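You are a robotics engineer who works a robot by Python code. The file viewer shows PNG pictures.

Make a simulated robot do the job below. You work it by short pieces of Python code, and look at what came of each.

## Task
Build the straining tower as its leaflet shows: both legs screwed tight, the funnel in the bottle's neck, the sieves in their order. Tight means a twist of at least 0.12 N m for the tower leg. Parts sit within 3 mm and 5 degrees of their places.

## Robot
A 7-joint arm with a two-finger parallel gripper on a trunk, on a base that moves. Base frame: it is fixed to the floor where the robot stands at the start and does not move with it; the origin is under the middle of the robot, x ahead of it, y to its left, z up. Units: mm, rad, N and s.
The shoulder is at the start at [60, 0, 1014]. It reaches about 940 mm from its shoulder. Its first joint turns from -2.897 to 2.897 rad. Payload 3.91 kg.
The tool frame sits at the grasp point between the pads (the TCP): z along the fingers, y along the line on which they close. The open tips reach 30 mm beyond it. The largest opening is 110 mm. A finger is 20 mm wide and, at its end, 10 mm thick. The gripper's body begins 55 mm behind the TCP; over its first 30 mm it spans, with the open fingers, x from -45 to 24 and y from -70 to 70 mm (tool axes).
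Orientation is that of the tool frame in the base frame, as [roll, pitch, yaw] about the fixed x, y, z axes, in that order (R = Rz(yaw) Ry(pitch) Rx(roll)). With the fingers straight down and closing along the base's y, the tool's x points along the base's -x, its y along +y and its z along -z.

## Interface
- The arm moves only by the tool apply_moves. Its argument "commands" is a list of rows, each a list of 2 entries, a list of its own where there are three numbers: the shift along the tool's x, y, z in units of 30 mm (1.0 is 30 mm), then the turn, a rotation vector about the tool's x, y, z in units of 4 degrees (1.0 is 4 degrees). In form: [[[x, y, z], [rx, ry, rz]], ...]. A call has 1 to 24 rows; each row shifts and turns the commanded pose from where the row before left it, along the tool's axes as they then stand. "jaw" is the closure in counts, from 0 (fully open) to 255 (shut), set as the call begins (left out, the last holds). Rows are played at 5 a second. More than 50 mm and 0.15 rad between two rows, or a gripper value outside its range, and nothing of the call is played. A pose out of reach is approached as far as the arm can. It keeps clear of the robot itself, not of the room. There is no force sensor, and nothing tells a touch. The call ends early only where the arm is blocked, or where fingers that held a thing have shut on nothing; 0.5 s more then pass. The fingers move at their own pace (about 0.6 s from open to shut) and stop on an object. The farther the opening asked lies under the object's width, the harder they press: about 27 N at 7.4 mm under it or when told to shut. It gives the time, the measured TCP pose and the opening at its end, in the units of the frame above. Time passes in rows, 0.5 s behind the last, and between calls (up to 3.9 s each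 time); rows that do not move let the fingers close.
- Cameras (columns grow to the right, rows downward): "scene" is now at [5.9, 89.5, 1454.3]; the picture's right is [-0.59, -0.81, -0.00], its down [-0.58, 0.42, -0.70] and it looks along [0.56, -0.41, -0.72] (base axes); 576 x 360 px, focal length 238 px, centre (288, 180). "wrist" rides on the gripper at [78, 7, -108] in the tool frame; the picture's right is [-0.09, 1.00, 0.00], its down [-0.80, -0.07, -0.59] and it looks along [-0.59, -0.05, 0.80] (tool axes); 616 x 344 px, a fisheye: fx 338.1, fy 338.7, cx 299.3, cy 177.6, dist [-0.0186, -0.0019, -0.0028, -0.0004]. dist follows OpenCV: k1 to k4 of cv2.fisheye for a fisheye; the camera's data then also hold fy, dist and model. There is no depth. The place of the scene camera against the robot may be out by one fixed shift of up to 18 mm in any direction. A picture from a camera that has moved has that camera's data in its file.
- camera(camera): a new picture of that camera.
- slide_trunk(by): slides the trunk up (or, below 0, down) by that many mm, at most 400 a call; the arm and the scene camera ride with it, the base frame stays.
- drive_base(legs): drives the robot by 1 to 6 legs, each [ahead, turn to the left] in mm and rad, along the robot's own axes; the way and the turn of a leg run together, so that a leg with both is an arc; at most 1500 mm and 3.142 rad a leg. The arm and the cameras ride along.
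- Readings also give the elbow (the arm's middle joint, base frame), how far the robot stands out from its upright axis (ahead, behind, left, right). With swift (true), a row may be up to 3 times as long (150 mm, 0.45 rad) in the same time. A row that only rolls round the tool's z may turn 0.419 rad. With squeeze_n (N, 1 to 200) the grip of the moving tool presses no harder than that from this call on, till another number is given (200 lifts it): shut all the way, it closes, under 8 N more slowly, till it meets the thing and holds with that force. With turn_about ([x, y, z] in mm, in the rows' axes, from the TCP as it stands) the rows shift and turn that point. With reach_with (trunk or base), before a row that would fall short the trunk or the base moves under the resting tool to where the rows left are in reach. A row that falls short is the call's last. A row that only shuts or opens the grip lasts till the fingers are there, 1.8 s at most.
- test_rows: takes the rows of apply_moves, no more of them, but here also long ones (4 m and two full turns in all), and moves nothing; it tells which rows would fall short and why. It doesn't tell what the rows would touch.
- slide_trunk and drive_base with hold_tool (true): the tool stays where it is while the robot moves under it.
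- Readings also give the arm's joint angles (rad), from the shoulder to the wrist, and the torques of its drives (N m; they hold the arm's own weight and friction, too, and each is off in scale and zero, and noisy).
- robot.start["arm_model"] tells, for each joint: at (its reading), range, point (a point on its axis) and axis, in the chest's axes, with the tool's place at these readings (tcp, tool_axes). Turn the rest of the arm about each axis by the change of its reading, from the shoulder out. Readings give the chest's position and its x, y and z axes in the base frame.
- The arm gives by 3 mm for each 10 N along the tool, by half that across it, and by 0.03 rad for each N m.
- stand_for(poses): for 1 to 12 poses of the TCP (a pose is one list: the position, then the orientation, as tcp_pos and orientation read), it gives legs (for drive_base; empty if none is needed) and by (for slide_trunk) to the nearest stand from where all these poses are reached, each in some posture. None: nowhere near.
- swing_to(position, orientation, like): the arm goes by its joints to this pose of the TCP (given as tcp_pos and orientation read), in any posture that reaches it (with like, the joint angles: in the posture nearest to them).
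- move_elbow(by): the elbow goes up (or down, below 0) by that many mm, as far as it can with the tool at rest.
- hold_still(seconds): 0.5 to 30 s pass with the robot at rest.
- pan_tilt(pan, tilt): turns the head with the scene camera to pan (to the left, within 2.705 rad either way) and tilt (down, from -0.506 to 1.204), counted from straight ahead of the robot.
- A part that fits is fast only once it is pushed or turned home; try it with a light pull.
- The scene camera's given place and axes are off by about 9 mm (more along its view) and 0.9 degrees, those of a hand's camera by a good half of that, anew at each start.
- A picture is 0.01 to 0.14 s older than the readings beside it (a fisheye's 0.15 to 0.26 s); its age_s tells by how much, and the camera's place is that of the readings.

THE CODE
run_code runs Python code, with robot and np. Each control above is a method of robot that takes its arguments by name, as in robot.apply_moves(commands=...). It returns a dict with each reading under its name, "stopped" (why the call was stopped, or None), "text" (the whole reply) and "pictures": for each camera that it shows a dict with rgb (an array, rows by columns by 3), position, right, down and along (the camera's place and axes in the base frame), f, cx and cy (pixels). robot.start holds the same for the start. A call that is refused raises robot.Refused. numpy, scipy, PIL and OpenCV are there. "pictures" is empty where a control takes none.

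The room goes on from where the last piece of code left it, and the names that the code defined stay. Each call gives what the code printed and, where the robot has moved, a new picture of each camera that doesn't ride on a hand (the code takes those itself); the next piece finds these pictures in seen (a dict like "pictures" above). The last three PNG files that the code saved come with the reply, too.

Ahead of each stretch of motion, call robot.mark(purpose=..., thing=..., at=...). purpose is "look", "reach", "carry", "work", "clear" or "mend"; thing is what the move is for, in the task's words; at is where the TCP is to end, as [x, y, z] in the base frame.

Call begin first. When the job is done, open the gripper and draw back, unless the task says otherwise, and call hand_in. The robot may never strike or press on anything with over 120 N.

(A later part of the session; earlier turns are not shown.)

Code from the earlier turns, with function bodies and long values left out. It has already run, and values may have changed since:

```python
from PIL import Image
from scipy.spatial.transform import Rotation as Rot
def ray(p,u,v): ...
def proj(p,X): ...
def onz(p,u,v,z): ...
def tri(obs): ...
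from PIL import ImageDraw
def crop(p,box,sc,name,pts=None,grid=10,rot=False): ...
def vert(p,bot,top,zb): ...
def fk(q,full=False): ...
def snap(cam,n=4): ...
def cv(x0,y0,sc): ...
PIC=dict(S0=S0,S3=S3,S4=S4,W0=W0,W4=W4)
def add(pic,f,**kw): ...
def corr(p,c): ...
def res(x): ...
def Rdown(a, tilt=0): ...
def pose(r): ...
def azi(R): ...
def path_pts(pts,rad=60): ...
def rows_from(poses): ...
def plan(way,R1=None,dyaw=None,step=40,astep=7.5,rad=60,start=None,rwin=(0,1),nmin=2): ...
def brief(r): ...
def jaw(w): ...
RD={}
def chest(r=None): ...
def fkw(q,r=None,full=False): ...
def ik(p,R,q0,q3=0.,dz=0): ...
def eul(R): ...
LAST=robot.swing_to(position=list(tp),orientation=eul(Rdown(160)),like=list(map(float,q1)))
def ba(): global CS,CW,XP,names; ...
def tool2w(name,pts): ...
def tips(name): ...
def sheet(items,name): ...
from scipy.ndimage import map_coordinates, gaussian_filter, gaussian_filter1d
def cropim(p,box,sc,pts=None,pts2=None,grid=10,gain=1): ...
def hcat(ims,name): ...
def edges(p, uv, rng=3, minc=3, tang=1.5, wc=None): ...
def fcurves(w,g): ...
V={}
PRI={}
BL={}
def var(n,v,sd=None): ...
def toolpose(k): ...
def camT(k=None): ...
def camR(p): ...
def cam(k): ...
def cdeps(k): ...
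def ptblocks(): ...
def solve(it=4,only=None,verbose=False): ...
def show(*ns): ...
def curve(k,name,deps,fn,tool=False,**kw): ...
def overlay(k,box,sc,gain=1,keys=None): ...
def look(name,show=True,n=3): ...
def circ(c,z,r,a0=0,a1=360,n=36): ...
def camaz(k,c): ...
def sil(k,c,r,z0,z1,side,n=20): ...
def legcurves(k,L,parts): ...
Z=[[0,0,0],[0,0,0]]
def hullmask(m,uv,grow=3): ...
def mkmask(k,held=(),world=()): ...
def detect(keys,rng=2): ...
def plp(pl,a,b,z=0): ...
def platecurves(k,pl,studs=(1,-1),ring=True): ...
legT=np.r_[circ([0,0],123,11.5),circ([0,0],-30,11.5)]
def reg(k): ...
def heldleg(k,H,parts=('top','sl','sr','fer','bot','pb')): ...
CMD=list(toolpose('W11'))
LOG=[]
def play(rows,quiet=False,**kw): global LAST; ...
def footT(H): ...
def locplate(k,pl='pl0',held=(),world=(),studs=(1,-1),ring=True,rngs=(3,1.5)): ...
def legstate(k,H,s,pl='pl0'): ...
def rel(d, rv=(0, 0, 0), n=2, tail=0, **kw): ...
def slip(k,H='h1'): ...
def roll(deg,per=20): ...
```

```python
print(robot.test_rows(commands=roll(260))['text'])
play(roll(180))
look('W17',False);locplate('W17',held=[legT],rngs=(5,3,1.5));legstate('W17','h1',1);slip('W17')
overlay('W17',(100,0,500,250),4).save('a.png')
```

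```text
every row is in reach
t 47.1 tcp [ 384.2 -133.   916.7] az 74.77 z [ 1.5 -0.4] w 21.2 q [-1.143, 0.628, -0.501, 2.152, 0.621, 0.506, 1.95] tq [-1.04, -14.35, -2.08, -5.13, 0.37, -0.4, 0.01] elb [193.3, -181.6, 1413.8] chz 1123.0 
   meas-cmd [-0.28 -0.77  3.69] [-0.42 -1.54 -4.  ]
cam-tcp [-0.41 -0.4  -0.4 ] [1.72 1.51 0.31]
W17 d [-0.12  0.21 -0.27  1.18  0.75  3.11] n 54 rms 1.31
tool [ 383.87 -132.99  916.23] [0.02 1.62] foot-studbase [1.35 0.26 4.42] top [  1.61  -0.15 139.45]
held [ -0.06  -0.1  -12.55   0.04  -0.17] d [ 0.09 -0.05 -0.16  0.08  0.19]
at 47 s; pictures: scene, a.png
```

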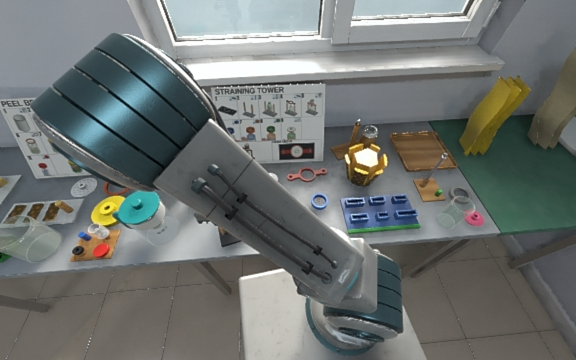

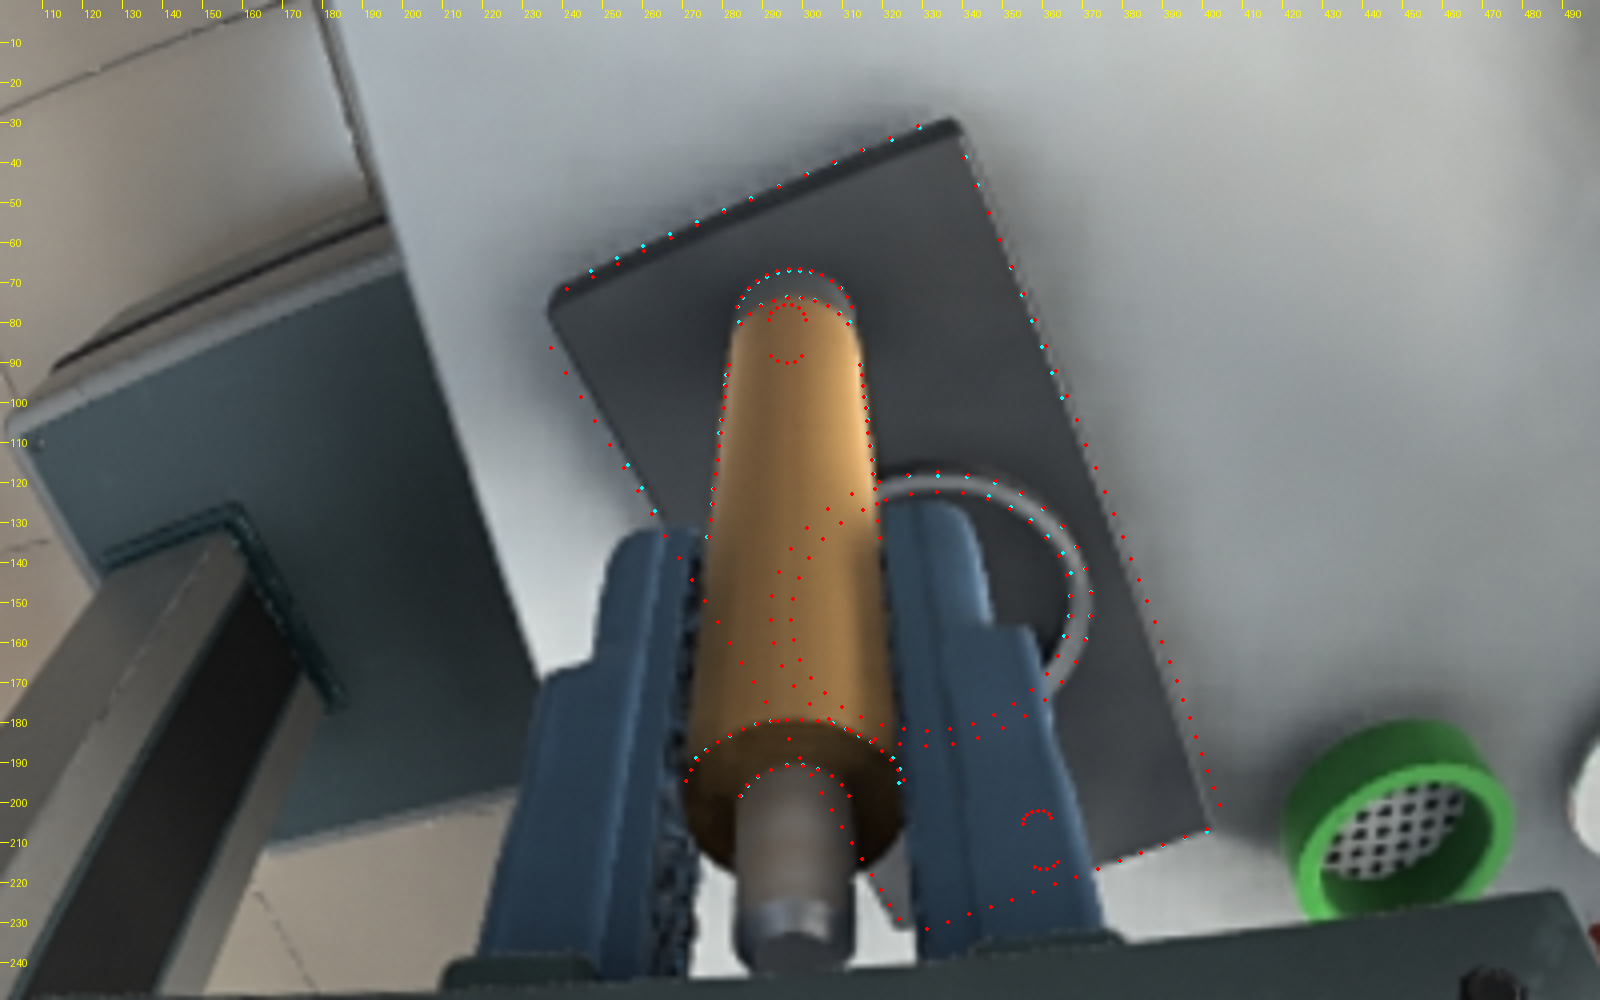

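```python
def hp(k,box,sc,g=8,s=4):
    a=PIC[k]['rgb'].astype(float)[...,:2].mean(2);h=(a/gaussian_filter(a,s)-1)
    return Image.fromarray(np.clip(128+128*g*h,0,255).astype(np.uint8)).crop(box).resize(((box[2]-box[0])*sc,(box[3]-box[1])*sc),Image.BICUBIC).convert('RGB')
hcat([hp(k,(265,60,331,225),5) for k in('W11','W14','W15','W16','W17')],'a.png')
def newplate(k,prev,name,held=(),world=(),studs=(1,-1),ring=True,rngs=(4,2.5,1.5),sd=(3,3,3)):
    var(name,V[prev],sd);mkmask(k,held,world);ks=platecurves(k,name,studs,ring);V['d'+k][:]=0
    for rng in rngs: detect(ks,rng);solve(3,only=['d'+k,name])
    r=np.concatenate([BL[q][1]() for q in ks if q in BL]);print(k,name,V[name],'d',V['d'+k],'n',len(r),'rms %.2f'%np.sqrt(np.mean(r**2)))
newplate('W16','pl0','pl16',[legT]);newplate('W17','pl16','pl17',[legT])
solve(2);show('cw','pl0','zt','pld','legdim','h1','pl16','pl17')
for k,pl in(('W12','pl0'),('W13','pl0'),('W14','pl0'),('W15','pl0'),('W16','pl16'),('W17','pl17')): legstate(k,'h1',1,pl);show('d'+k)
```

```text
W16 pl16 [ 387.1  -201.25   93.16] d [ 0.05  0.05  0.51 -0.16 -0.48  0.12] n 70 rms 0.50
W17 pl17 [ 387.52 -200.81   92.99] d [-0.04 -0.04 -0.31  0.04  0.02  0.01] n 46 rms 0.61
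cw [ 1.4  -3.59 -8.68  0.95 -7.47 14.6 ] +- [0.15 0.21 0.59 1.37 0.87 0.6 ]
pl0 [ 388.37 -200.96   94.41] +- [0.35 0.35 0.08]
zt [777.1] +- [0.72]
pld [89.49 42.37 11.99] +- [0.18 0.11 0.46]
legdim [ 11.16  15.74 134.3   19.     5.6 ] +- [0.05 0.77 1.03 3.   0.05]
h1 [ -0.65  -0.08 -11.68  -0.21  -0.41] +- [0.61 0.09 0.82 0.37 0.12]
pl16 [ 387.09 -201.18   93.13] +- [0.93 0.94 0.24]
pl17 [ 387.49 -200.65   92.98] +- [0.93 0.93 0.25]
tool [ 381.63 -134.65  929.57] [0.38 1.84] foot-studbase [-1.92 -1.23 17.87] top [ -1.96  -2.02 152.17]
dW12 [-0.11  0.69  0.16  0.21  0.31  1.46] +- [0.45 0.45 0.44 1.71 1.87 1.8 ]
tool [ 383.04 -133.69  925.72] [-0.5   0.75] foot-studbase [-0.61 -0.4  14.02] top [ -0.54  -1.05 148.32]
dW13 [-0.81 -0.33  0.46 -0.29  0.74  1.45] +- [0.45 0.44 0.44 1.71 1.87 1.77]
tool [ 383.63 -133.36  920.09] [-0.49  0.33] foot-studbase [-0.03 -0.12  8.39] top [  0.05  -0.71 142.69]
dW14 [-0.19  0.11  0.9  -0.46  0.4   2.3 ] +- [0.44 0.44 0.44 1.7  1.87 1.77]
tool [ 383.1  -133.92  917.03] [2.06 2.66] foot-studbase [-0.25 -0.4   5.33] top [ -0.51  -1.3  139.63]
dW15 [-0.35  0.16 -0.47  0.44  0.47  2.78] +- [0.44 0.44 0.44 1.71 1.87 1.79]
tool [ 383.63 -133.19  916.62] [-0.11 -0.07] foot-studbase [0.68 0.17 4.92] top [  0.5    0.68 139.22]
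dW16 [ 0.05  0.04  0.27 -0.26 -0.45  0.13] +- [0.86 0.86 0.53 1.95 1.96 2.99]
tool [ 383.96 -133.26  915.88] [0.72 0.76] foot-studbase [-0.35 -0.54  4.18] top [ -0.25  -1.15 138.48]
dW17 [-0.03 -0.05 -0.62  0.32  0.06  0.  ] +- [0.86 0.86 0.49 1.84 1.98 2.99]
at 47 s; pictures: a.png
```

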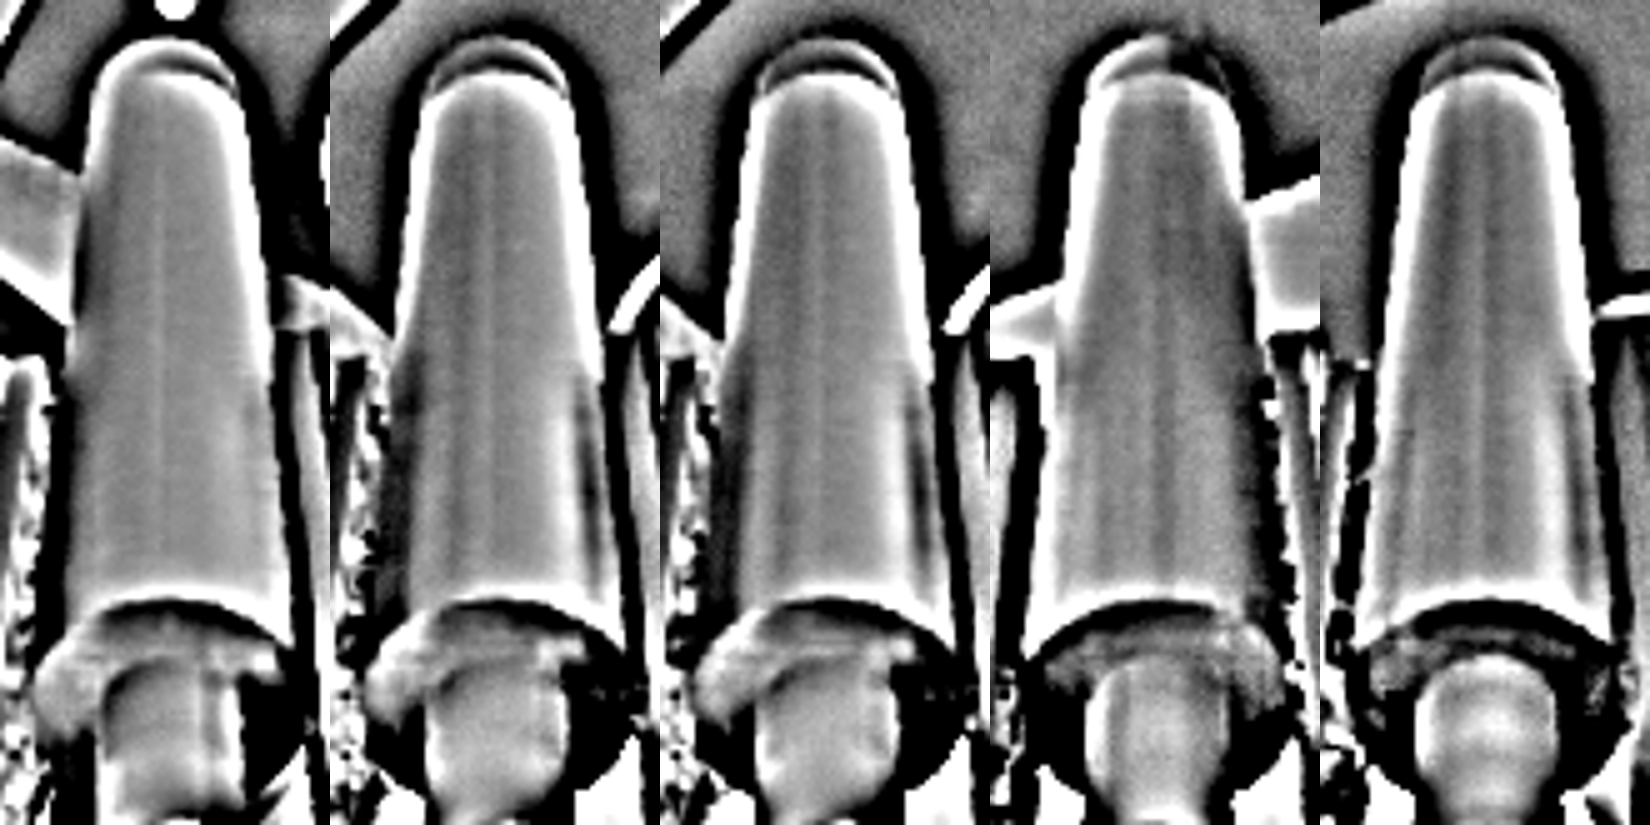

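```python
def state(k,prev,s,H='h1',world=(),studs=(1,-1)):
    look(k,False,n=5);newplate(k,prev,'pl'+k[1:],[legT],world,studs);n=slip(k,H);legstate(k,n,s,'pl'+k[1:])
dz=lambda d,a=0:[[[0,0,d/30],[0,0,a/4]]]
play(roll(30))
play([Z]+dz(-2,-6)+roll(-354,23.7),jaw=jaw(36))
play([Z],jaw=255,squeeze_n=5)
state('W18','pl17',1)
play(dz(1.5,6)+roll(354,18))
state('W19','pl18',1)
hcat([hp(k,(265,60,331,225),5) for k in('W17','W18','W19')]+[overlay('W19',(230,0,480,230),3)],'a.png')
```

```text
t 47.8 tcp [ 383.8 -132.8  916.6] az 44.92 z [-0.4  0.4] w 21.2 q [-1.241, 0.665, -0.623, 2.152, 0.756, 0.553, 2.353] tq [0.17, -15.55, -3.7, -6.17, 0.29, -0.75, -0.07] elb [177.5, -158.5, 1404.0] chz 1122.9 
   meas-cmd [-0.68 -0.57  3.59] [ 0.42  0.42 -1.4 ]
t 51.9 tcp [ 384.8 -132.3  917.2] az 44.81 z [ 2.5 -2.5] w 36.0 q [-0.017, 0.782, 0.876, 2.149, -1.005, 0.702, -2.379] tq [-0.48, -15.59, 4.4, -4.16, 0.05, 0.0, 0.04] elb [344.2, -372.1, 1375.7] chz 1122.9 
   meas-cmd [ 0.32 -0.07  2.19] [-2.54 -2.54 -3.4 ]
t 54.2 tcp [ 384.6 -132.2  916.7] az 44.81 z [-1.1 -0.3] w 21.4 q [-0.017, 0.782, 0.876, 2.15, -1.004, 0.698, -2.381] tq [0.76, -16.89, 4.57, -3.8, -0.08, 0.36, 0.03] elb [344.3, -371.3, 1377.0] chz 1124.1 
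   meas-cmd [0.12 0.03 1.69] [-0.29  1.13 -3.4 ]
cam-tcp [ 0.25 -0.86  0.23] [-0.25 -2.7   1.46]
W18 pl18 [ 388.2  -201.13   94.14] d [-0.06  0.04 -0.77  0.43  0.14 -0.13] n 128 rms 0.49
held [ -0.72   0.08 -14.03  -1.18  -0.29] d [-0.07  0.16 -2.35 -0.96  0.12]
tool [ 384.66 -132.59  916.05] [0.09 0.02] foot-studbase [0.35 0.08 6.69] top [  0.92   0.13 141.  ]
t 59.3 tcp [ 384.  -132.2  915. ] az 44.52 z [1.  4.7] w 21.4 q [-1.23, 0.661, -0.611, 2.15, 0.75, 0.548, 2.367] tq [0.16, -16.23, -3.04, -4.55, -0.07, -0.09, -0.05] elb [179.6, -162.2, 1406.2] chz 1124.1 
   meas-cmd [-0.48  0.03  1.49] [ 4.66 -1.01 -8.39]
cam-tcp [ 0.81 -2.09  0.97] [-2.18 -0.75 -1.01]
W19 pl19 [ 388.47 -201.35   94.03] d [-0.02  0.02 -0.33  0.49  0.21 -0.02] n 132 rms 0.48
held [ -0.66  -0.06 -12.49  -1.22   0.04] d [-0.    0.03 -0.81 -1.    0.45]
tool [ 384.38 -133.23  915.16] [1.2  4.05] foot-studbase [-0.01 -0.12  4.27] top [  0.16  -0.2  138.57]
at 59 s; pictures: scene, a.png
```

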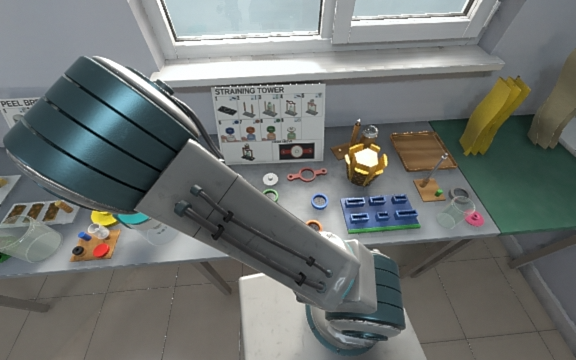

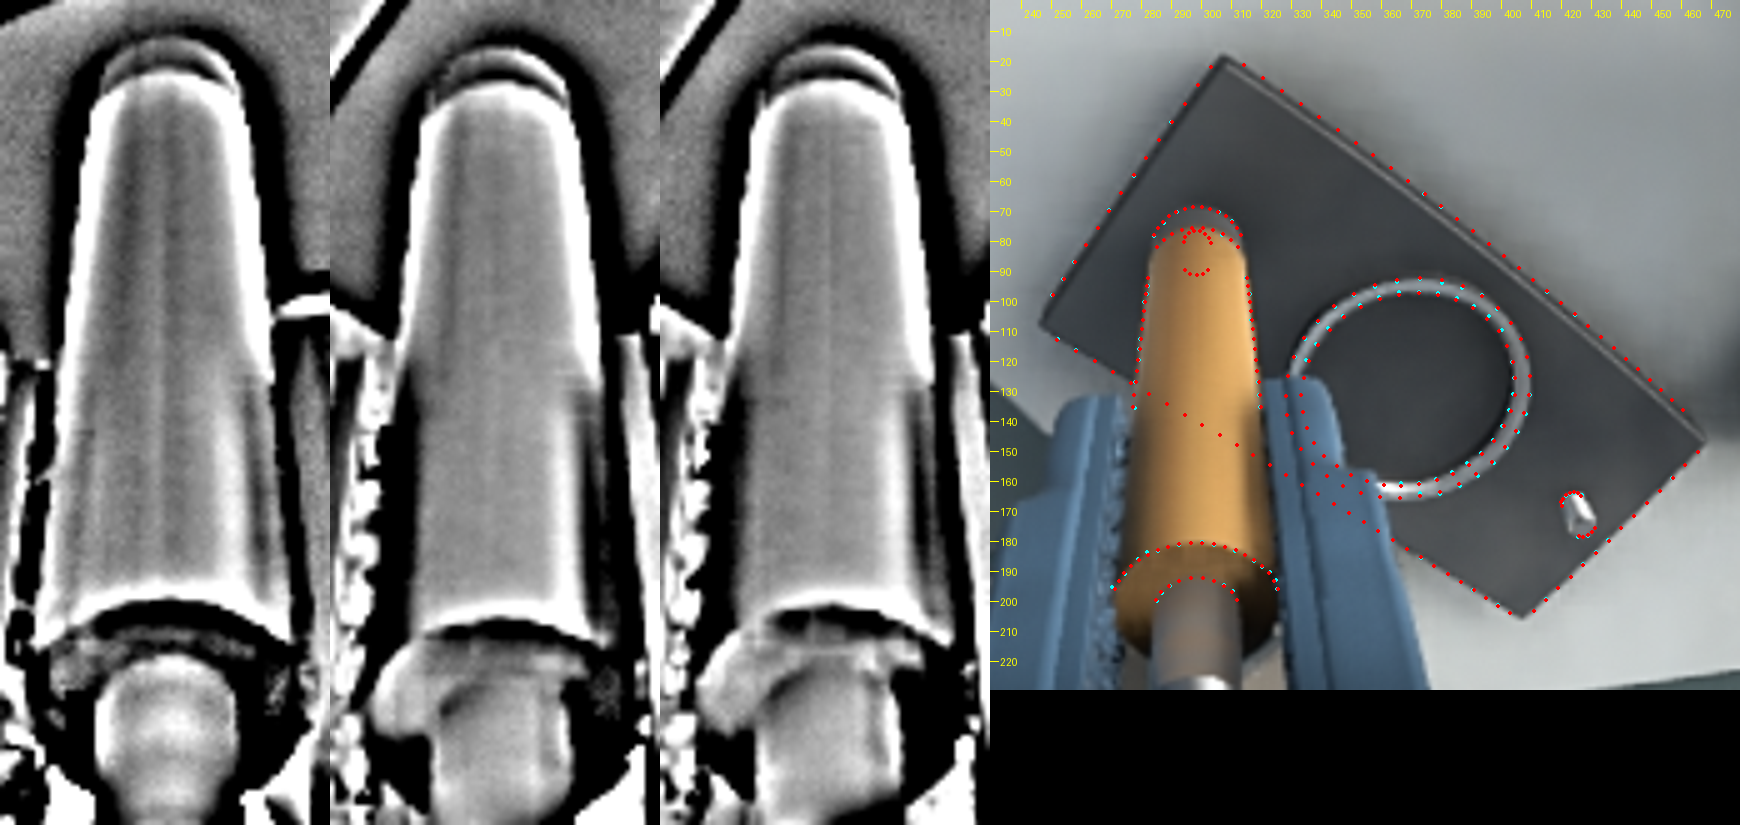

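```python
def grain(k,H):
    h=V[H];L=V['legdim'][2];ph=np.arange(-66,66.1,1.);s=np.linspace(8,105,80)
    c=np.c_[h[0]+(h[3]-h[0])*s/L,h[1]+(h[4]-h[1])*s/L,h[2]+s]
    X=c[:,None,:]+11.05*np.stack([np.cos(np.radians(ph+6)),np.sin(np.radians(ph+6)),ph*0],-1)[None]
    uv=proj(camT(),X.reshape(-1,3));a=PIC[k]['rgb'].astype(float)[...,:2].mean(2)
    I=np.log(map_coordinates(a,[uv[:,1],uv[:,0]],order=3)).reshape(len(s),-1).mean(0)
    from scipy.signal import savgol_filter
    return I-savgol_filter(I,41,2)
def plotg(ks,name):
    im=Image.new('RGB',(1100,110*len(ks)),'white');d=ImageDraw.Draw(im)
    for j,k in enumerate(ks):
        g=grain(k,'h'+k);d.text((3,110*j+5),k,fill='black');d.line([(20+8*i,110*j+55-np.clip(2500*v,-54,54)) for i,v in enumerate(g)],fill='blue')
    for i in range(6,133,10): d.line([20+8*i,0,20+8*i,im.height],fill=(220,220,220))
    im.save(name)
ps=[robot.camera(camera='wrist')['pictures']['wrist'] for i in range(3)];print([q['age_s'] for q in ps],[np.abs(q['rgb'].astype(float)-PIC['W19']['rgb']).mean() for q in ps])
state('W20','pl19',1)
plotg(['W14','W15','W16','W17','W18','W19','W20'],'a.png')
hcat([cropim(PIC[k],(255,55,345,250),5) for k in('W17','W18','W20')],'b.png')
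```

```text
[0.162, 0.162, 0.162] [np.float64(16.406802136816673), np.float64(3.1843806629417095), np.float64(2.0579130172153426)]
cam-tcp [ 0.81 -2.09  0.97] [-2.18 -0.75 -1.01]
W20 pl20 [ 388.5  -201.37   94.03] d [-0.    0.   -0.32  0.48  0.18 -0.01] n 132 rms 0.48
held [ -0.66  -0.05 -12.5   -1.23   0.04] d [-0.    0.03 -0.82 -1.01  0.45]
tool [ 384.4  -133.24  915.16] [1.23 4.04] foot-studbase [-0.01 -0.12  4.28] top [  0.16  -0.2  138.58]
at 59 s; pictures: a.png, b.png
```

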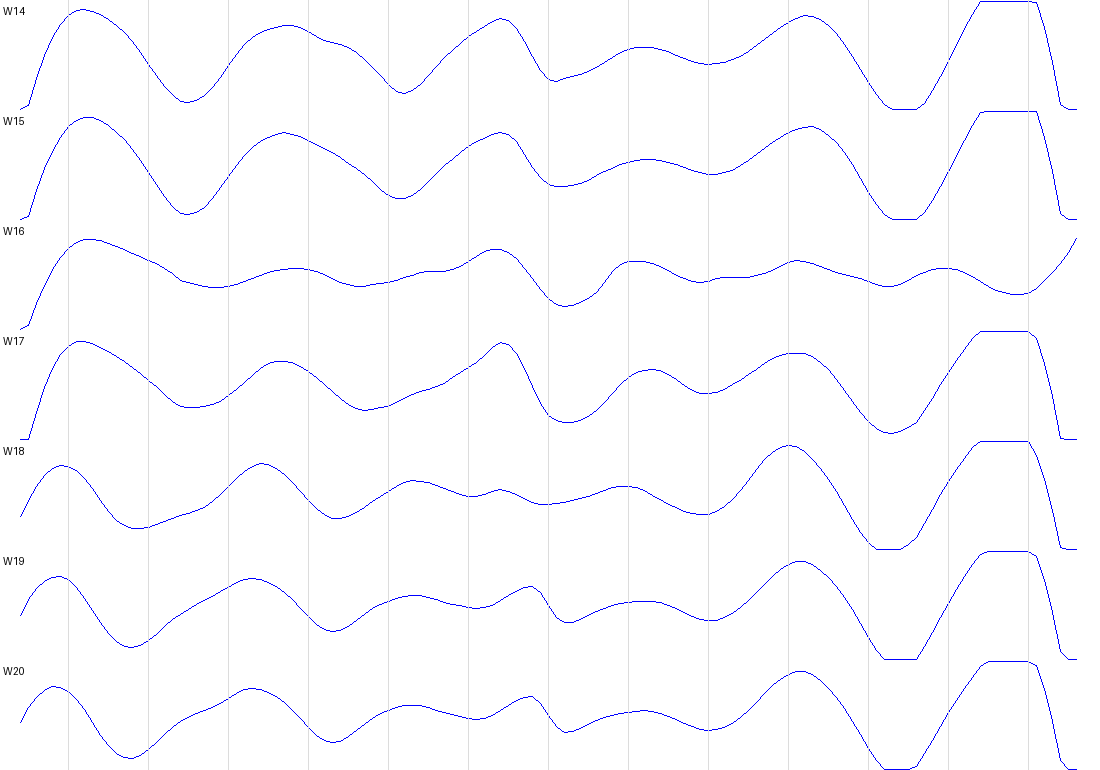

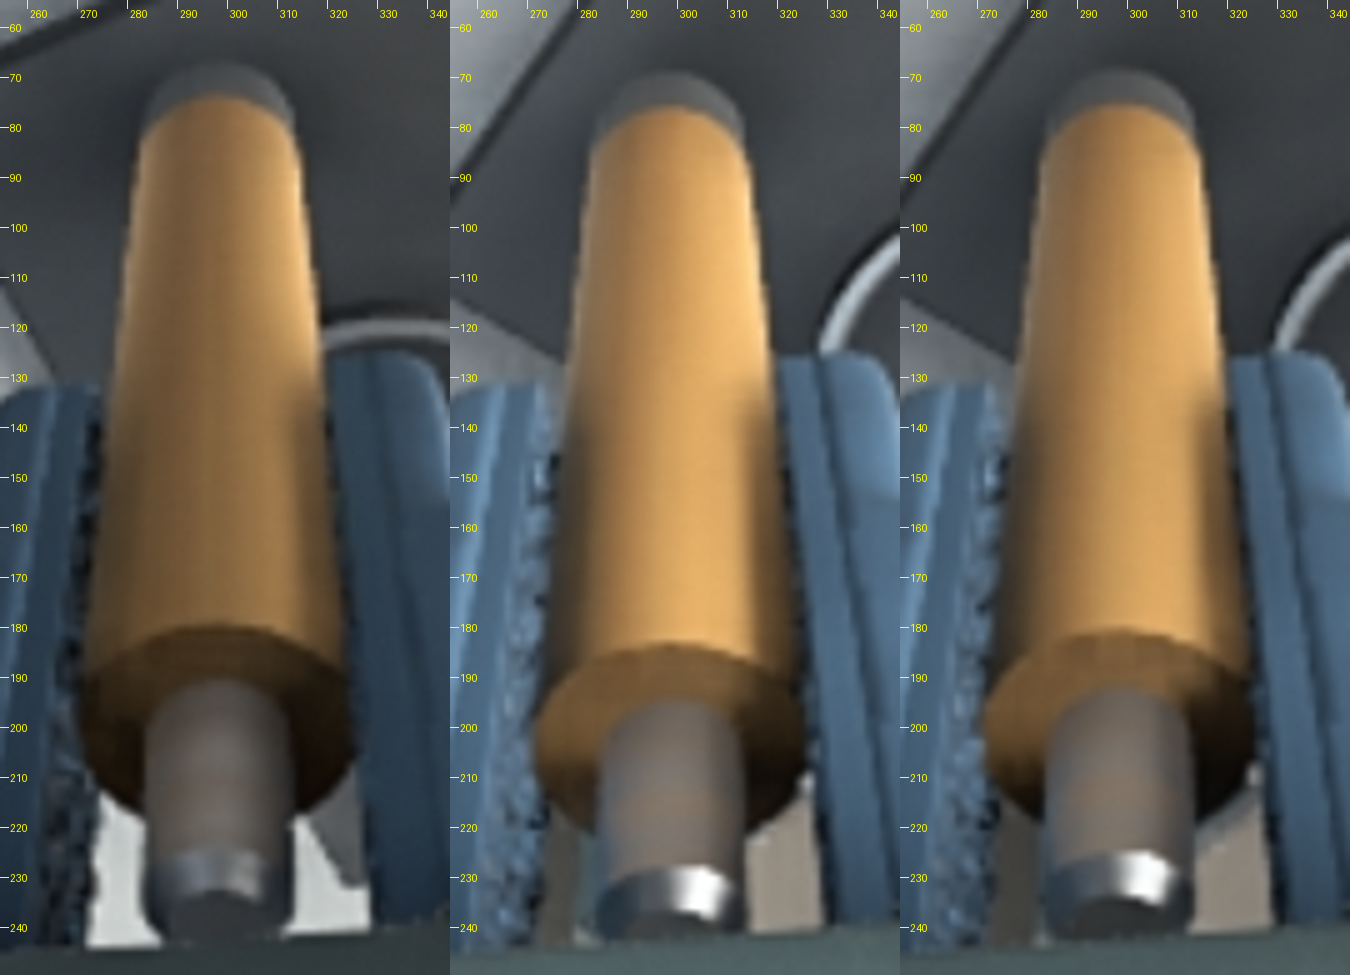

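```python
for n in V:
    if n.startswith('dW') and n not in('dW0','dW4','dW8','dW18'): PRI[n]=(np.zeros(6),np.array([1.5,1.5,1.3,3,3,7]))
def look(name,show=True,n=4,hold=True):
    global LAST
    if hold: LAST=robot.hold_still(seconds=0.5)
    robot.camera(camera='wrist')
    PIC[name]=snap('wrist',n);RD[name]=LAST;d=reg(name);p,R=pose(LAST)
    print(name,'tcp',p,'cam-tcp',*d,'tq',LAST['joint torques'],'m-c',p-CMD[0],Rot.from_matrix(R@CMD[1].T).as_rotvec()*1000)
    if show: Image.fromarray(PIC[name]['rgb']).resize((1540,860),Image.BICUBIC).save(name+'.png')
def legstate(k,H,s,pl='pl0'):
    p_,R_=toolpose(k);S=plp(pl,s*V['std'][0],0);top=p_+R_@V[H][:3]-S;o=cam(k)['position']-S-top
    e=o[:2]/np.linalg.norm(o[:2]);zc=top[2]-(top[:2]@e)*o[2]/np.linalg.norm(o[:2])
    print('tool',p_,R_[:2,2]*1000,'foot-studbase',p_+R_@footT(H)-S,'top',top,'shoulder height if concentric %.2f'%zc)
for k in(18,19): legstate('W%d'%k,'hW%d'%k,1,'pl%d'%k)
play([Z]+roll(-360,23.7),jaw=jaw(32))
play([Z],jaw=255,squeeze_n=5)
state('W21','pl20',1)
play(dz(1,6)+roll(174,17.5)+dz(1,6)+roll(174,17.5))
state('W22','pl21',1)
plotg(['W17','W19','W21','W22'],'a.png')
hcat([cropim(PIC[k],(255,55,345,250),5) for k in('W20','W21','W22')],'b.png')
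```

```text
tool [ 384.66 -132.59  916.05] [0.09 0.02] foot-studbase [0.35 0.08 6.69] top [  0.92   0.13 141.  ] shoulder height if concentric 140.09
tool [ 384.38 -133.23  915.16] [1.2  4.05] foot-studbase [-0.01 -0.12  4.27] top [  0.16  -0.2  138.57] shoulder height if concentric 138.57
t 63.4 tcp [ 384.8 -132.1  914.9] az 44.92 z [-0.3 -1.1] w 32.4 q [-0.012, 0.792, 0.883, 2.149, -1.014, 0.703, -2.375] tq [-0.35, -16.02, 4.24, -3.87, -0.02, -0.07, 0.0] elb [348.0, -376.4, 1374.1] chz 1124.1 
   meas-cmd [0.32 0.13 1.39] [-1.13  0.29 -1.4 ]
t 65.1 tcp [ 385.4 -132.2  915.1] az 44.86 z [-1.  -1.8] w 21.3 q [-0.01, 0.792, 0.883, 2.147, -1.011, 0.707, -2.379] tq [-0.17, -15.73, 4.54, -4.17, -0.08, -0.09, -0.03] elb [348.0, -376.4, 1374.1] chz 1124.1 
   meas-cmd [0.92 0.03 1.59] [-1.83  1.   -2.4 ]
W21 tcp [ 385.4 -132.2  915.1] cam-tcp [-0.98  0.01  1.32] [0.88 0.15 1.77] tq [-0.21, -15.85, 4.6, -4.27, -0.04, -0.12, -0.02] m-c [0.92 0.03 1.59] [-1.83  1.   -2.4 ]
W21 pl21 [ 388.63 -200.76   93.94] d [-0.01 -0.06 -0.6   0.53  0.09 -0.02] n 133 rms 0.52
held [ -0.71  -0.04 -12.96  -0.93  -0.05] d [-0.06  0.04 -1.27 -0.71  0.36]
tool [ 384.9  -132.25  915.16] [-1.17 -0.86] foot-studbase [ 0.11 -0.07  4.73] top [  0.42   0.19 139.04] shoulder height if concentric 138.52
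t 70.4 tcp [ 384.  -134.1  913.9] az 44.52 z [-0.4  1.8] w 21.4 q [-1.227, 0.667, -0.606, 2.15, 0.75, 0.545, 2.363] tq [0.33, -15.14, -4.0, -3.27, -0.25, 0.22, -0.06] elb [180.1, -161.3, 1401.8] chz 1124.1 
   meas-cmd [-0.48 -1.87  2.39] [ 1.84  0.41 -8.4 ]
W22 tcp [ 384.  -134.1  913.8] cam-tcp [1.86 2.31 0.21] [0.73 1.78 0.76] tq [0.62, -15.62, -3.51, -3.09, -0.28, 0.18, -0.04] m-c [-0.48 -1.87  2.29] [ 1.84  0.41 -8.4 ]
W22 pl22 [ 388.79 -200.83   93.92] d [-0.01  0.01 -0.78  0.43  0.11 -0.04] n 131 rms 0.48
held [ -0.7   -0.04 -13.48  -0.68  -0.05] d [-0.05  0.04 -1.79 -0.46  0.35]
tool [ 384.92 -132.94  913.12] [-1.41  2.63] foot-studbase [ 0.08 -0.08  3.22] top [  0.26  -0.46 137.52] shoulder height if concentric 137.61
at 71 s; pictures: scene, a.png, b.png
```

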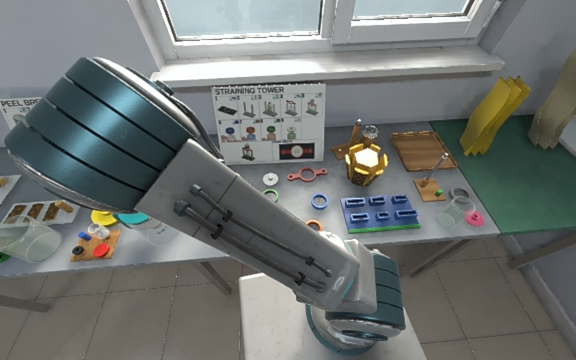

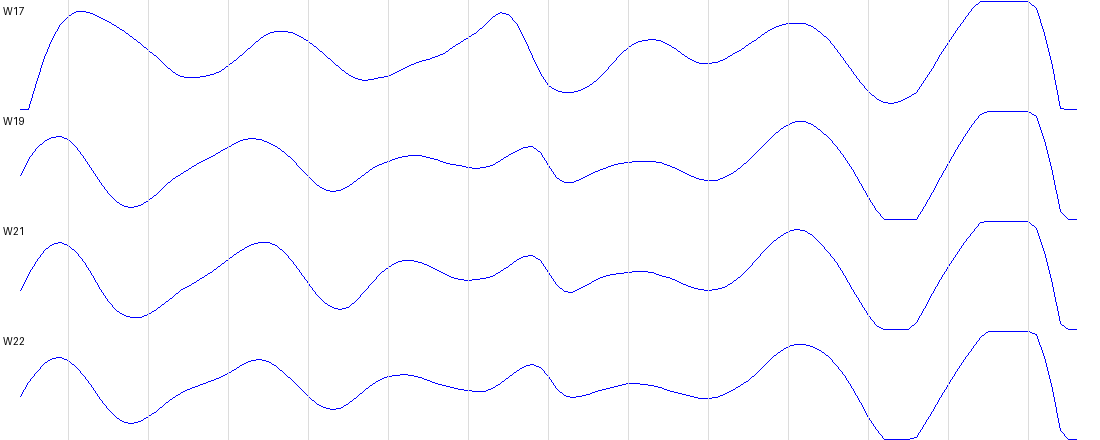

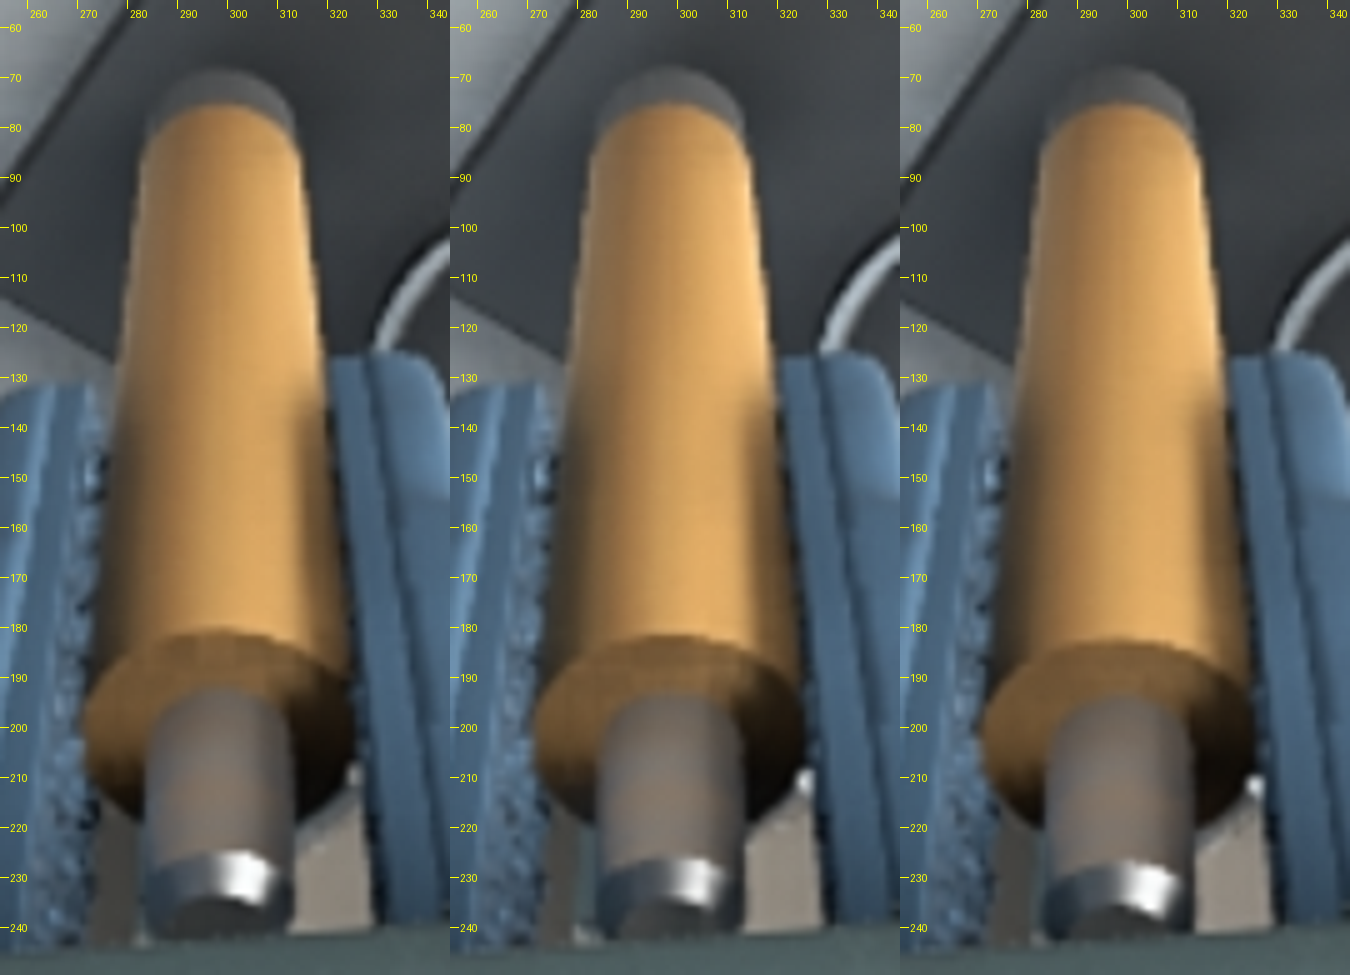

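```python
KN=[22]
def cycle(s,H,world=(),studs=(1,-1),ang=360,back=None,sq=5,adv=1.25):
    back=back or ang
    play([Z]+roll(-back,23.7),jaw=jaw(32),quiet=True)
    play([Z],jaw=255,squeeze_n=sq,quiet=True);print('w',LAST['width'],LAST['joint angles'])
    play(dz(adv,6)+roll(ang-6,19))
    KN[0]+=1;k='W%d'%KN[0];kp='W%d'%(KN[0]-1);state(k,'pl'+kp[1:],s,H,world,studs)
    plotg([kp,k],'a.png');hcat([cropim(PIC[q],(255,55,345,250),4) for q in(kp,k)]+[hp(q,(265,55,331,250),4) for q in(kp,k)],'b.png')
cycle(1,'h1')
```

```text
w 21.4 [-0.016, 0.796, 0.878, 2.149, -1.025, 0.702, -2.367]
t 80.5 tcp [ 383.8 -132.7  911.4] az 44.46 z [2.4 1.8] w 21.5 q [-1.225, 0.668, -0.6, 2.15, 0.756, 0.538, 2.363] tq [-0.44, -16.01, -3.33, -5.19, 0.17, -0.09, 0.03] elb [179.9, -159.3, 1407.1] chz 1124.1 
   meas-cmd [-0.68 -0.47  1.14] [ 1.82 -2.42 -9.4 ]
W23 tcp [ 383.8 -132.7  911.4] cam-tcp [0.68 0.29 1.48] [-0.03  0.18  2.48] tq [-0.12, -16.43, -2.93, -4.91, 0.09, -0.18, -0.06] m-c [-0.68 -0.47  1.14] [ 1.82 -2.42 -9.4 ]
W23 pl23 [ 388.38 -200.59   93.94] d [ 0.04 -0.02 -0.72  0.68  0.2  -0.01] n 131 rms 0.52
held [ -0.66  -0.11 -13.57  -1.03  -0.16] d [-0.01 -0.03 -1.89 -0.82  0.25]
tool [ 384.18 -132.58  911.42] [2.13 2.48] foot-studbase [-0.12 -0.16  1.6 ] top [ -0.11  -0.27 135.91] shoulder height if concentric 136.20
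at 81 s; pictures: scene, a.png, b.png
```

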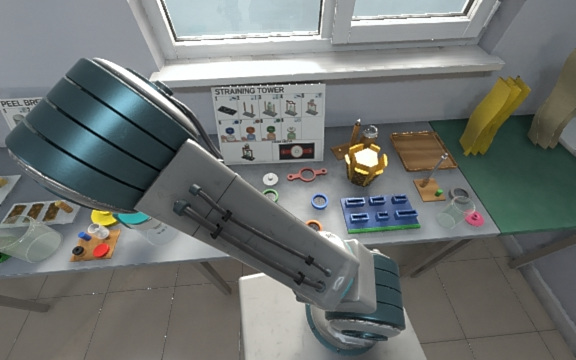

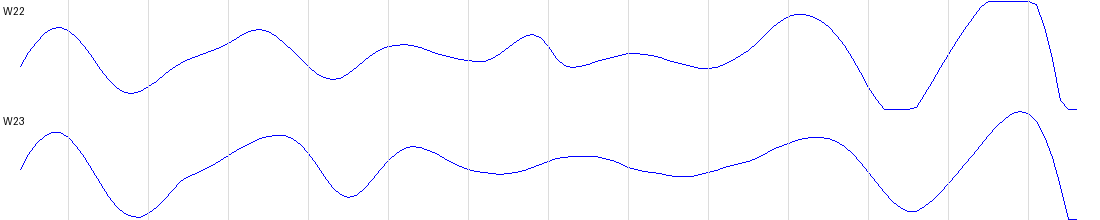

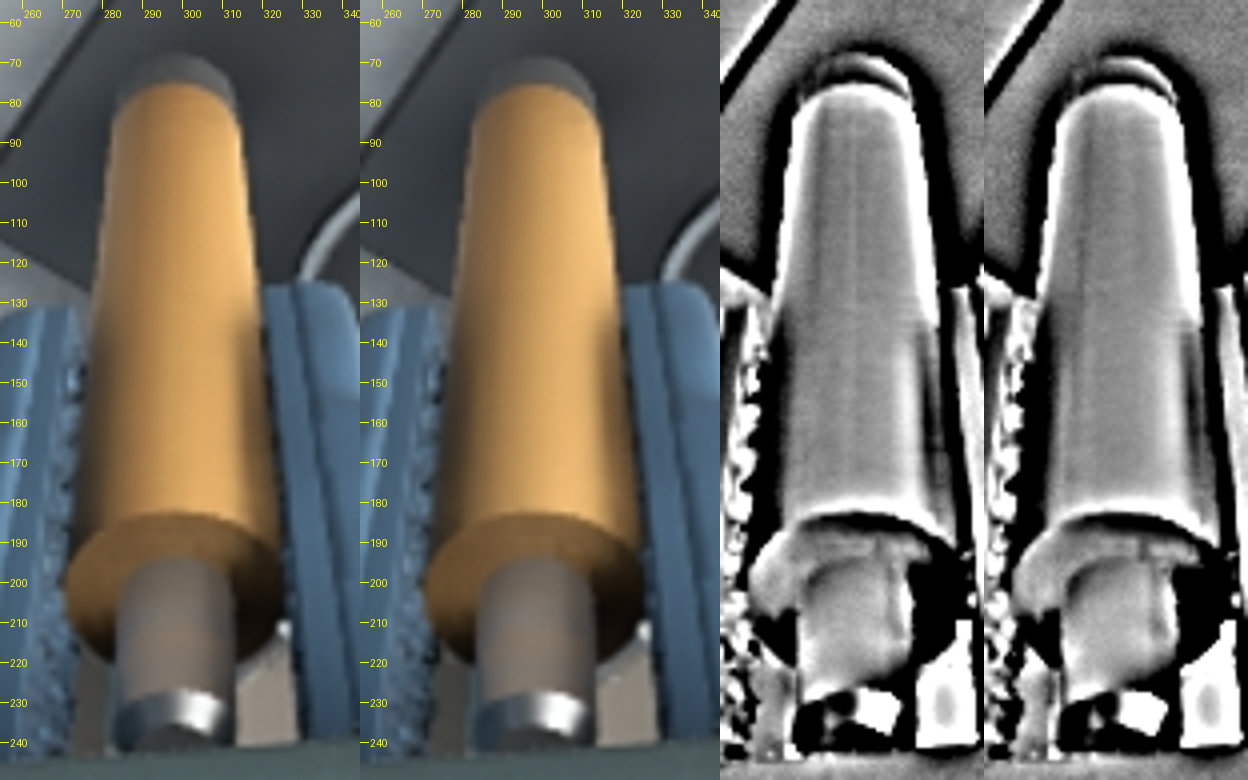

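```python
def tq(n=4):
    global LAST
    T=[LAST['joint torques']]
    for i in range(n): LAST=robot.hold_still(seconds=0.5);T.append(LAST['joint torques'])
    T=np.array(T);print('tq7',T[:,6],'mean',T.mean(0).round(3).tolist());return T.mean(0)
print('baseline',np.mean([l[0]['joint torques'][6] for l in LOG]),np.std([l[0]['joint torques'][6] for l in LOG]))
play([Z]+dz(1.5)+dz(1.5)+roll(15,5),jaw=255,squeeze_n=20)
tq(2)
state('W24','pl23',1);KN[0]=24
plotg(['W23','W24'],'a.png')
```

```text
baseline -0.0024999999999999996 0.03473110997362451
t 82.5 tcp [ 384.  -132.6  911. ] az 30.31 z [7.2 3.5] w 21.5 q [-1.267, 0.689, -0.654, 2.152, 0.819, 0.559, 2.557] tq [-0.33, -13.16, -3.03, -3.34, 0.35, -0.17, 0.22] elb [175.1, -147.6, 1400.1] chz 1125.7 
   meas-cmd [-0.48 -0.37  3.74] [ 3.51 -7.22  5.4 ]
tq7 [0.22 0.2  0.17] mean [-0.07, -13.47, -2.867, -3.347, 0.273, -0.153, 0.197]
W24 tcp [ 384.  -132.6  911. ] cam-tcp [ 1.01  1.14 -0.53] [-0.25  1.25 -0.11] tq [0.17, -13.5, -2.64, -3.53, 0.24, -0.16, 0.18] m-c [-0.48 -0.37  3.74] [ 3.51 -7.22  5.4 ]
W24 pl24 [ 388.43 -199.99   94.06] d [-0.   -0.05  0.04 -0.09  0.35 -0.04] n 154 rms 0.50
held [ -0.67  -0.07 -14.06  -1.75  -0.17] d [-0.01  0.02 -2.38 -1.53  0.24]
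tool [ 384.5  -132.08  910.77] [6.23 3.31] foot-studbase [ 0.05 -0.28  1.44] top [  0.19  -0.26 135.75] shoulder height if concentric 135.67
at 84 s; pictures: scene, a.png
```

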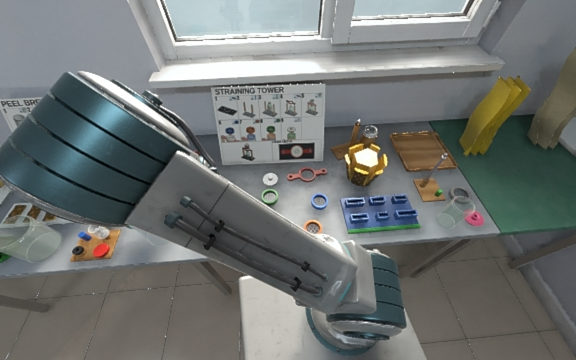

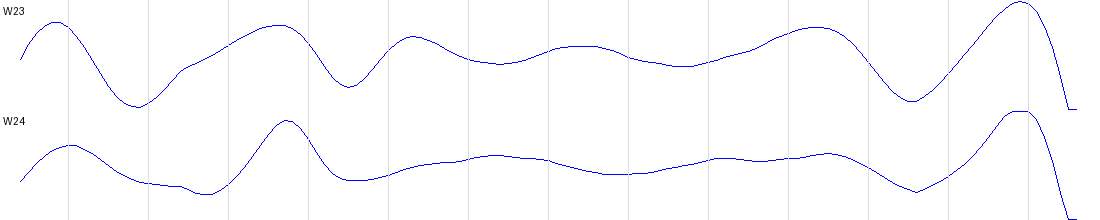

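```python
play(roll(5,2.5),jaw=255,squeeze_n=24)
tq(2)
state('W25','pl24',1);KN[0]=25
plotg(['W24','W25'],'a.png')
```

```text
t 84.7 tcp [ 384.2 -132.7  910.9] az 25.38 z [2.1 5. ] w 21.3 q [-1.279, 0.698, -0.672, 2.15, 0.838, 0.572, 2.625] tq [-0.12, -13.33, -3.28, -3.75, 0.38, -0.2, 0.27] elb [172.5, -147.2, 1395.5] chz 1125.7 
   meas-cmd [-0.28 -0.47  3.64] [ 4.95 -2.09  6.67]
tq7 [0.27 0.23 0.19] mean [0.073, -13.617, -2.923, -3.657, 0.35, -0.147, 0.23]
W25 tcp [ 384.1 -132.7  910.9] cam-tcp [ 1.07 -0.96  1.23] [-0.57 -1.41  1.93] tq [0.16, -13.56, -2.78, -3.62, 0.32, -0.13, 0.18] m-c [-0.38 -0.47  3.64] [ 4.95 -2.1   4.67]
W25 pl25 [ 388.32 -200.64   93.97] d [ 0.01  0.06 -0.86  0.67  0.46 -0.  ] n 157 rms 0.52
held [ -0.72  -0.11 -14.16  -1.42   0.12] d [-0.06 -0.03 -2.48 -1.2   0.53]
tool [ 384.64 -133.12  910.66] [2.32 5.34] foot-studbase [ 0.09 -0.41  1.43] top [  0.31  -0.62 135.73] shoulder height if concentric 135.63
at 86 s; pictures: scene, a.png
```

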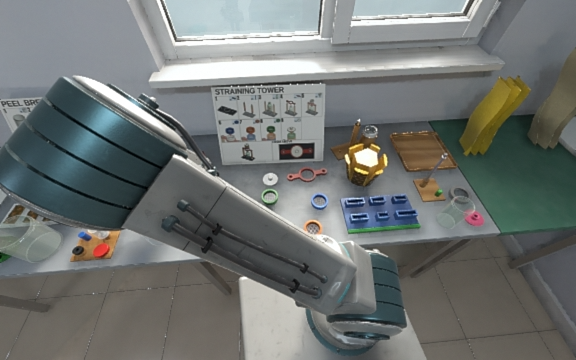

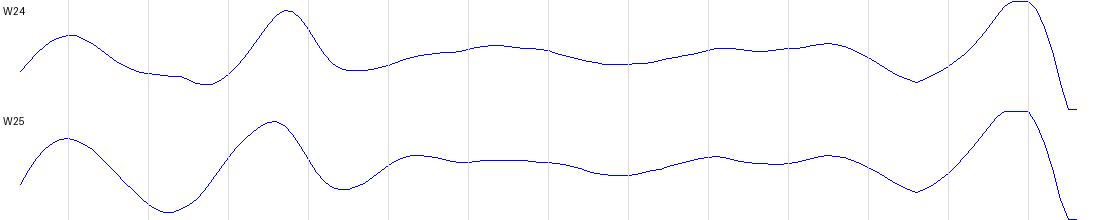

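```python
solve(2);show('cw','leg2','zt','legdim')
L2=V['leg2'];p0,R0w=toolpose('W25');st=(p0-[0,0,2.5],Rdown(azi(R0w)-.6))
robot.mark(purpose="clear",thing="first tower leg",at=[384,-133,985])
play([Z]+plan([st[0]+[0,0,77]],start=st,step=30),jaw=jaw(50))
robot.mark(purpose="reach",thing="second tower leg",at=[float(L2[0]),float(L2[1]),904])
rows=plan([[430,-230,1015],[L2[0],L2[1],1020],[L2[0],L2[1],905]],Rdown(145),step=45,astep=8.4,rad=50,rwin=(0,.82));print(len(rows))
play(rows);look('W26',False)
P=cam('W26');pts=proj(P,np.r_[circ(L2,L2[2],11),[V['Prack1'],V['Prack2'],V['Prack3']]])
cropim(P,(130,0,480,260),4,pts).save('a.png')
```

```text
cw [ 1.28 -3.82 -8.99 -0.66 -6.79 14.3 ] +- [0.15 0.21 0.59 1.29 0.87 0.61]
leg2 [ 641.16 -697.44  920.  ] +- [0.86 0.73 1.22]
zt [778.01] +- [0.7]
legdim [ 11.1   15.65 133.    19.     5.54] +- [0.04 0.52 0.83 3.   0.04]
t 87.8 tcp [ 383.9 -133.2  984.5] az 24.87 z [3.  5.4] w 50.1 q [-1.424, 0.559, -0.852, 2.138, 0.654, 0.719, 2.787] tq [0.06, -13.32, -3.87, -5.66, -0.07, 0.07, 0.02] elb [133.0, -179.3, 1433.0] chz 1125.7 
   meas-cmd [-0.58 -0.97  0.24] [ 5.37 -3.02 -2.32]
19
t 92.0 tcp [ 642.5 -698.9  906.5] az 144.79 z [-6.2 -0.1] w 50.1 q [0.257, 1.082, -0.346, 1.117, 0.36, 1.002, -0.065] tq [-0.51, -25.41, -2.64, -7.08, -0.03, -0.04, 0.03] elb [392.4, -511.4, 1271.4] chz 1124.7 
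   meas-cmd [-0.32 -2.61 -0.51] [ 5.29  3.13 -6.06]
W26 tcp [ 642.5 -698.6  906.9] cam-tcp [-0.34  0.48 -0.5 ] [ 1.01  0.8  -0.5 ] tq [0.09, -25.44, -2.65, -7.1, -0.06, 0.08, -0.04] m-c [-0.32 -2.31 -0.11] [ 4.14  1.49 -6.06]
at 92 s; pictures: scene, a.png
```

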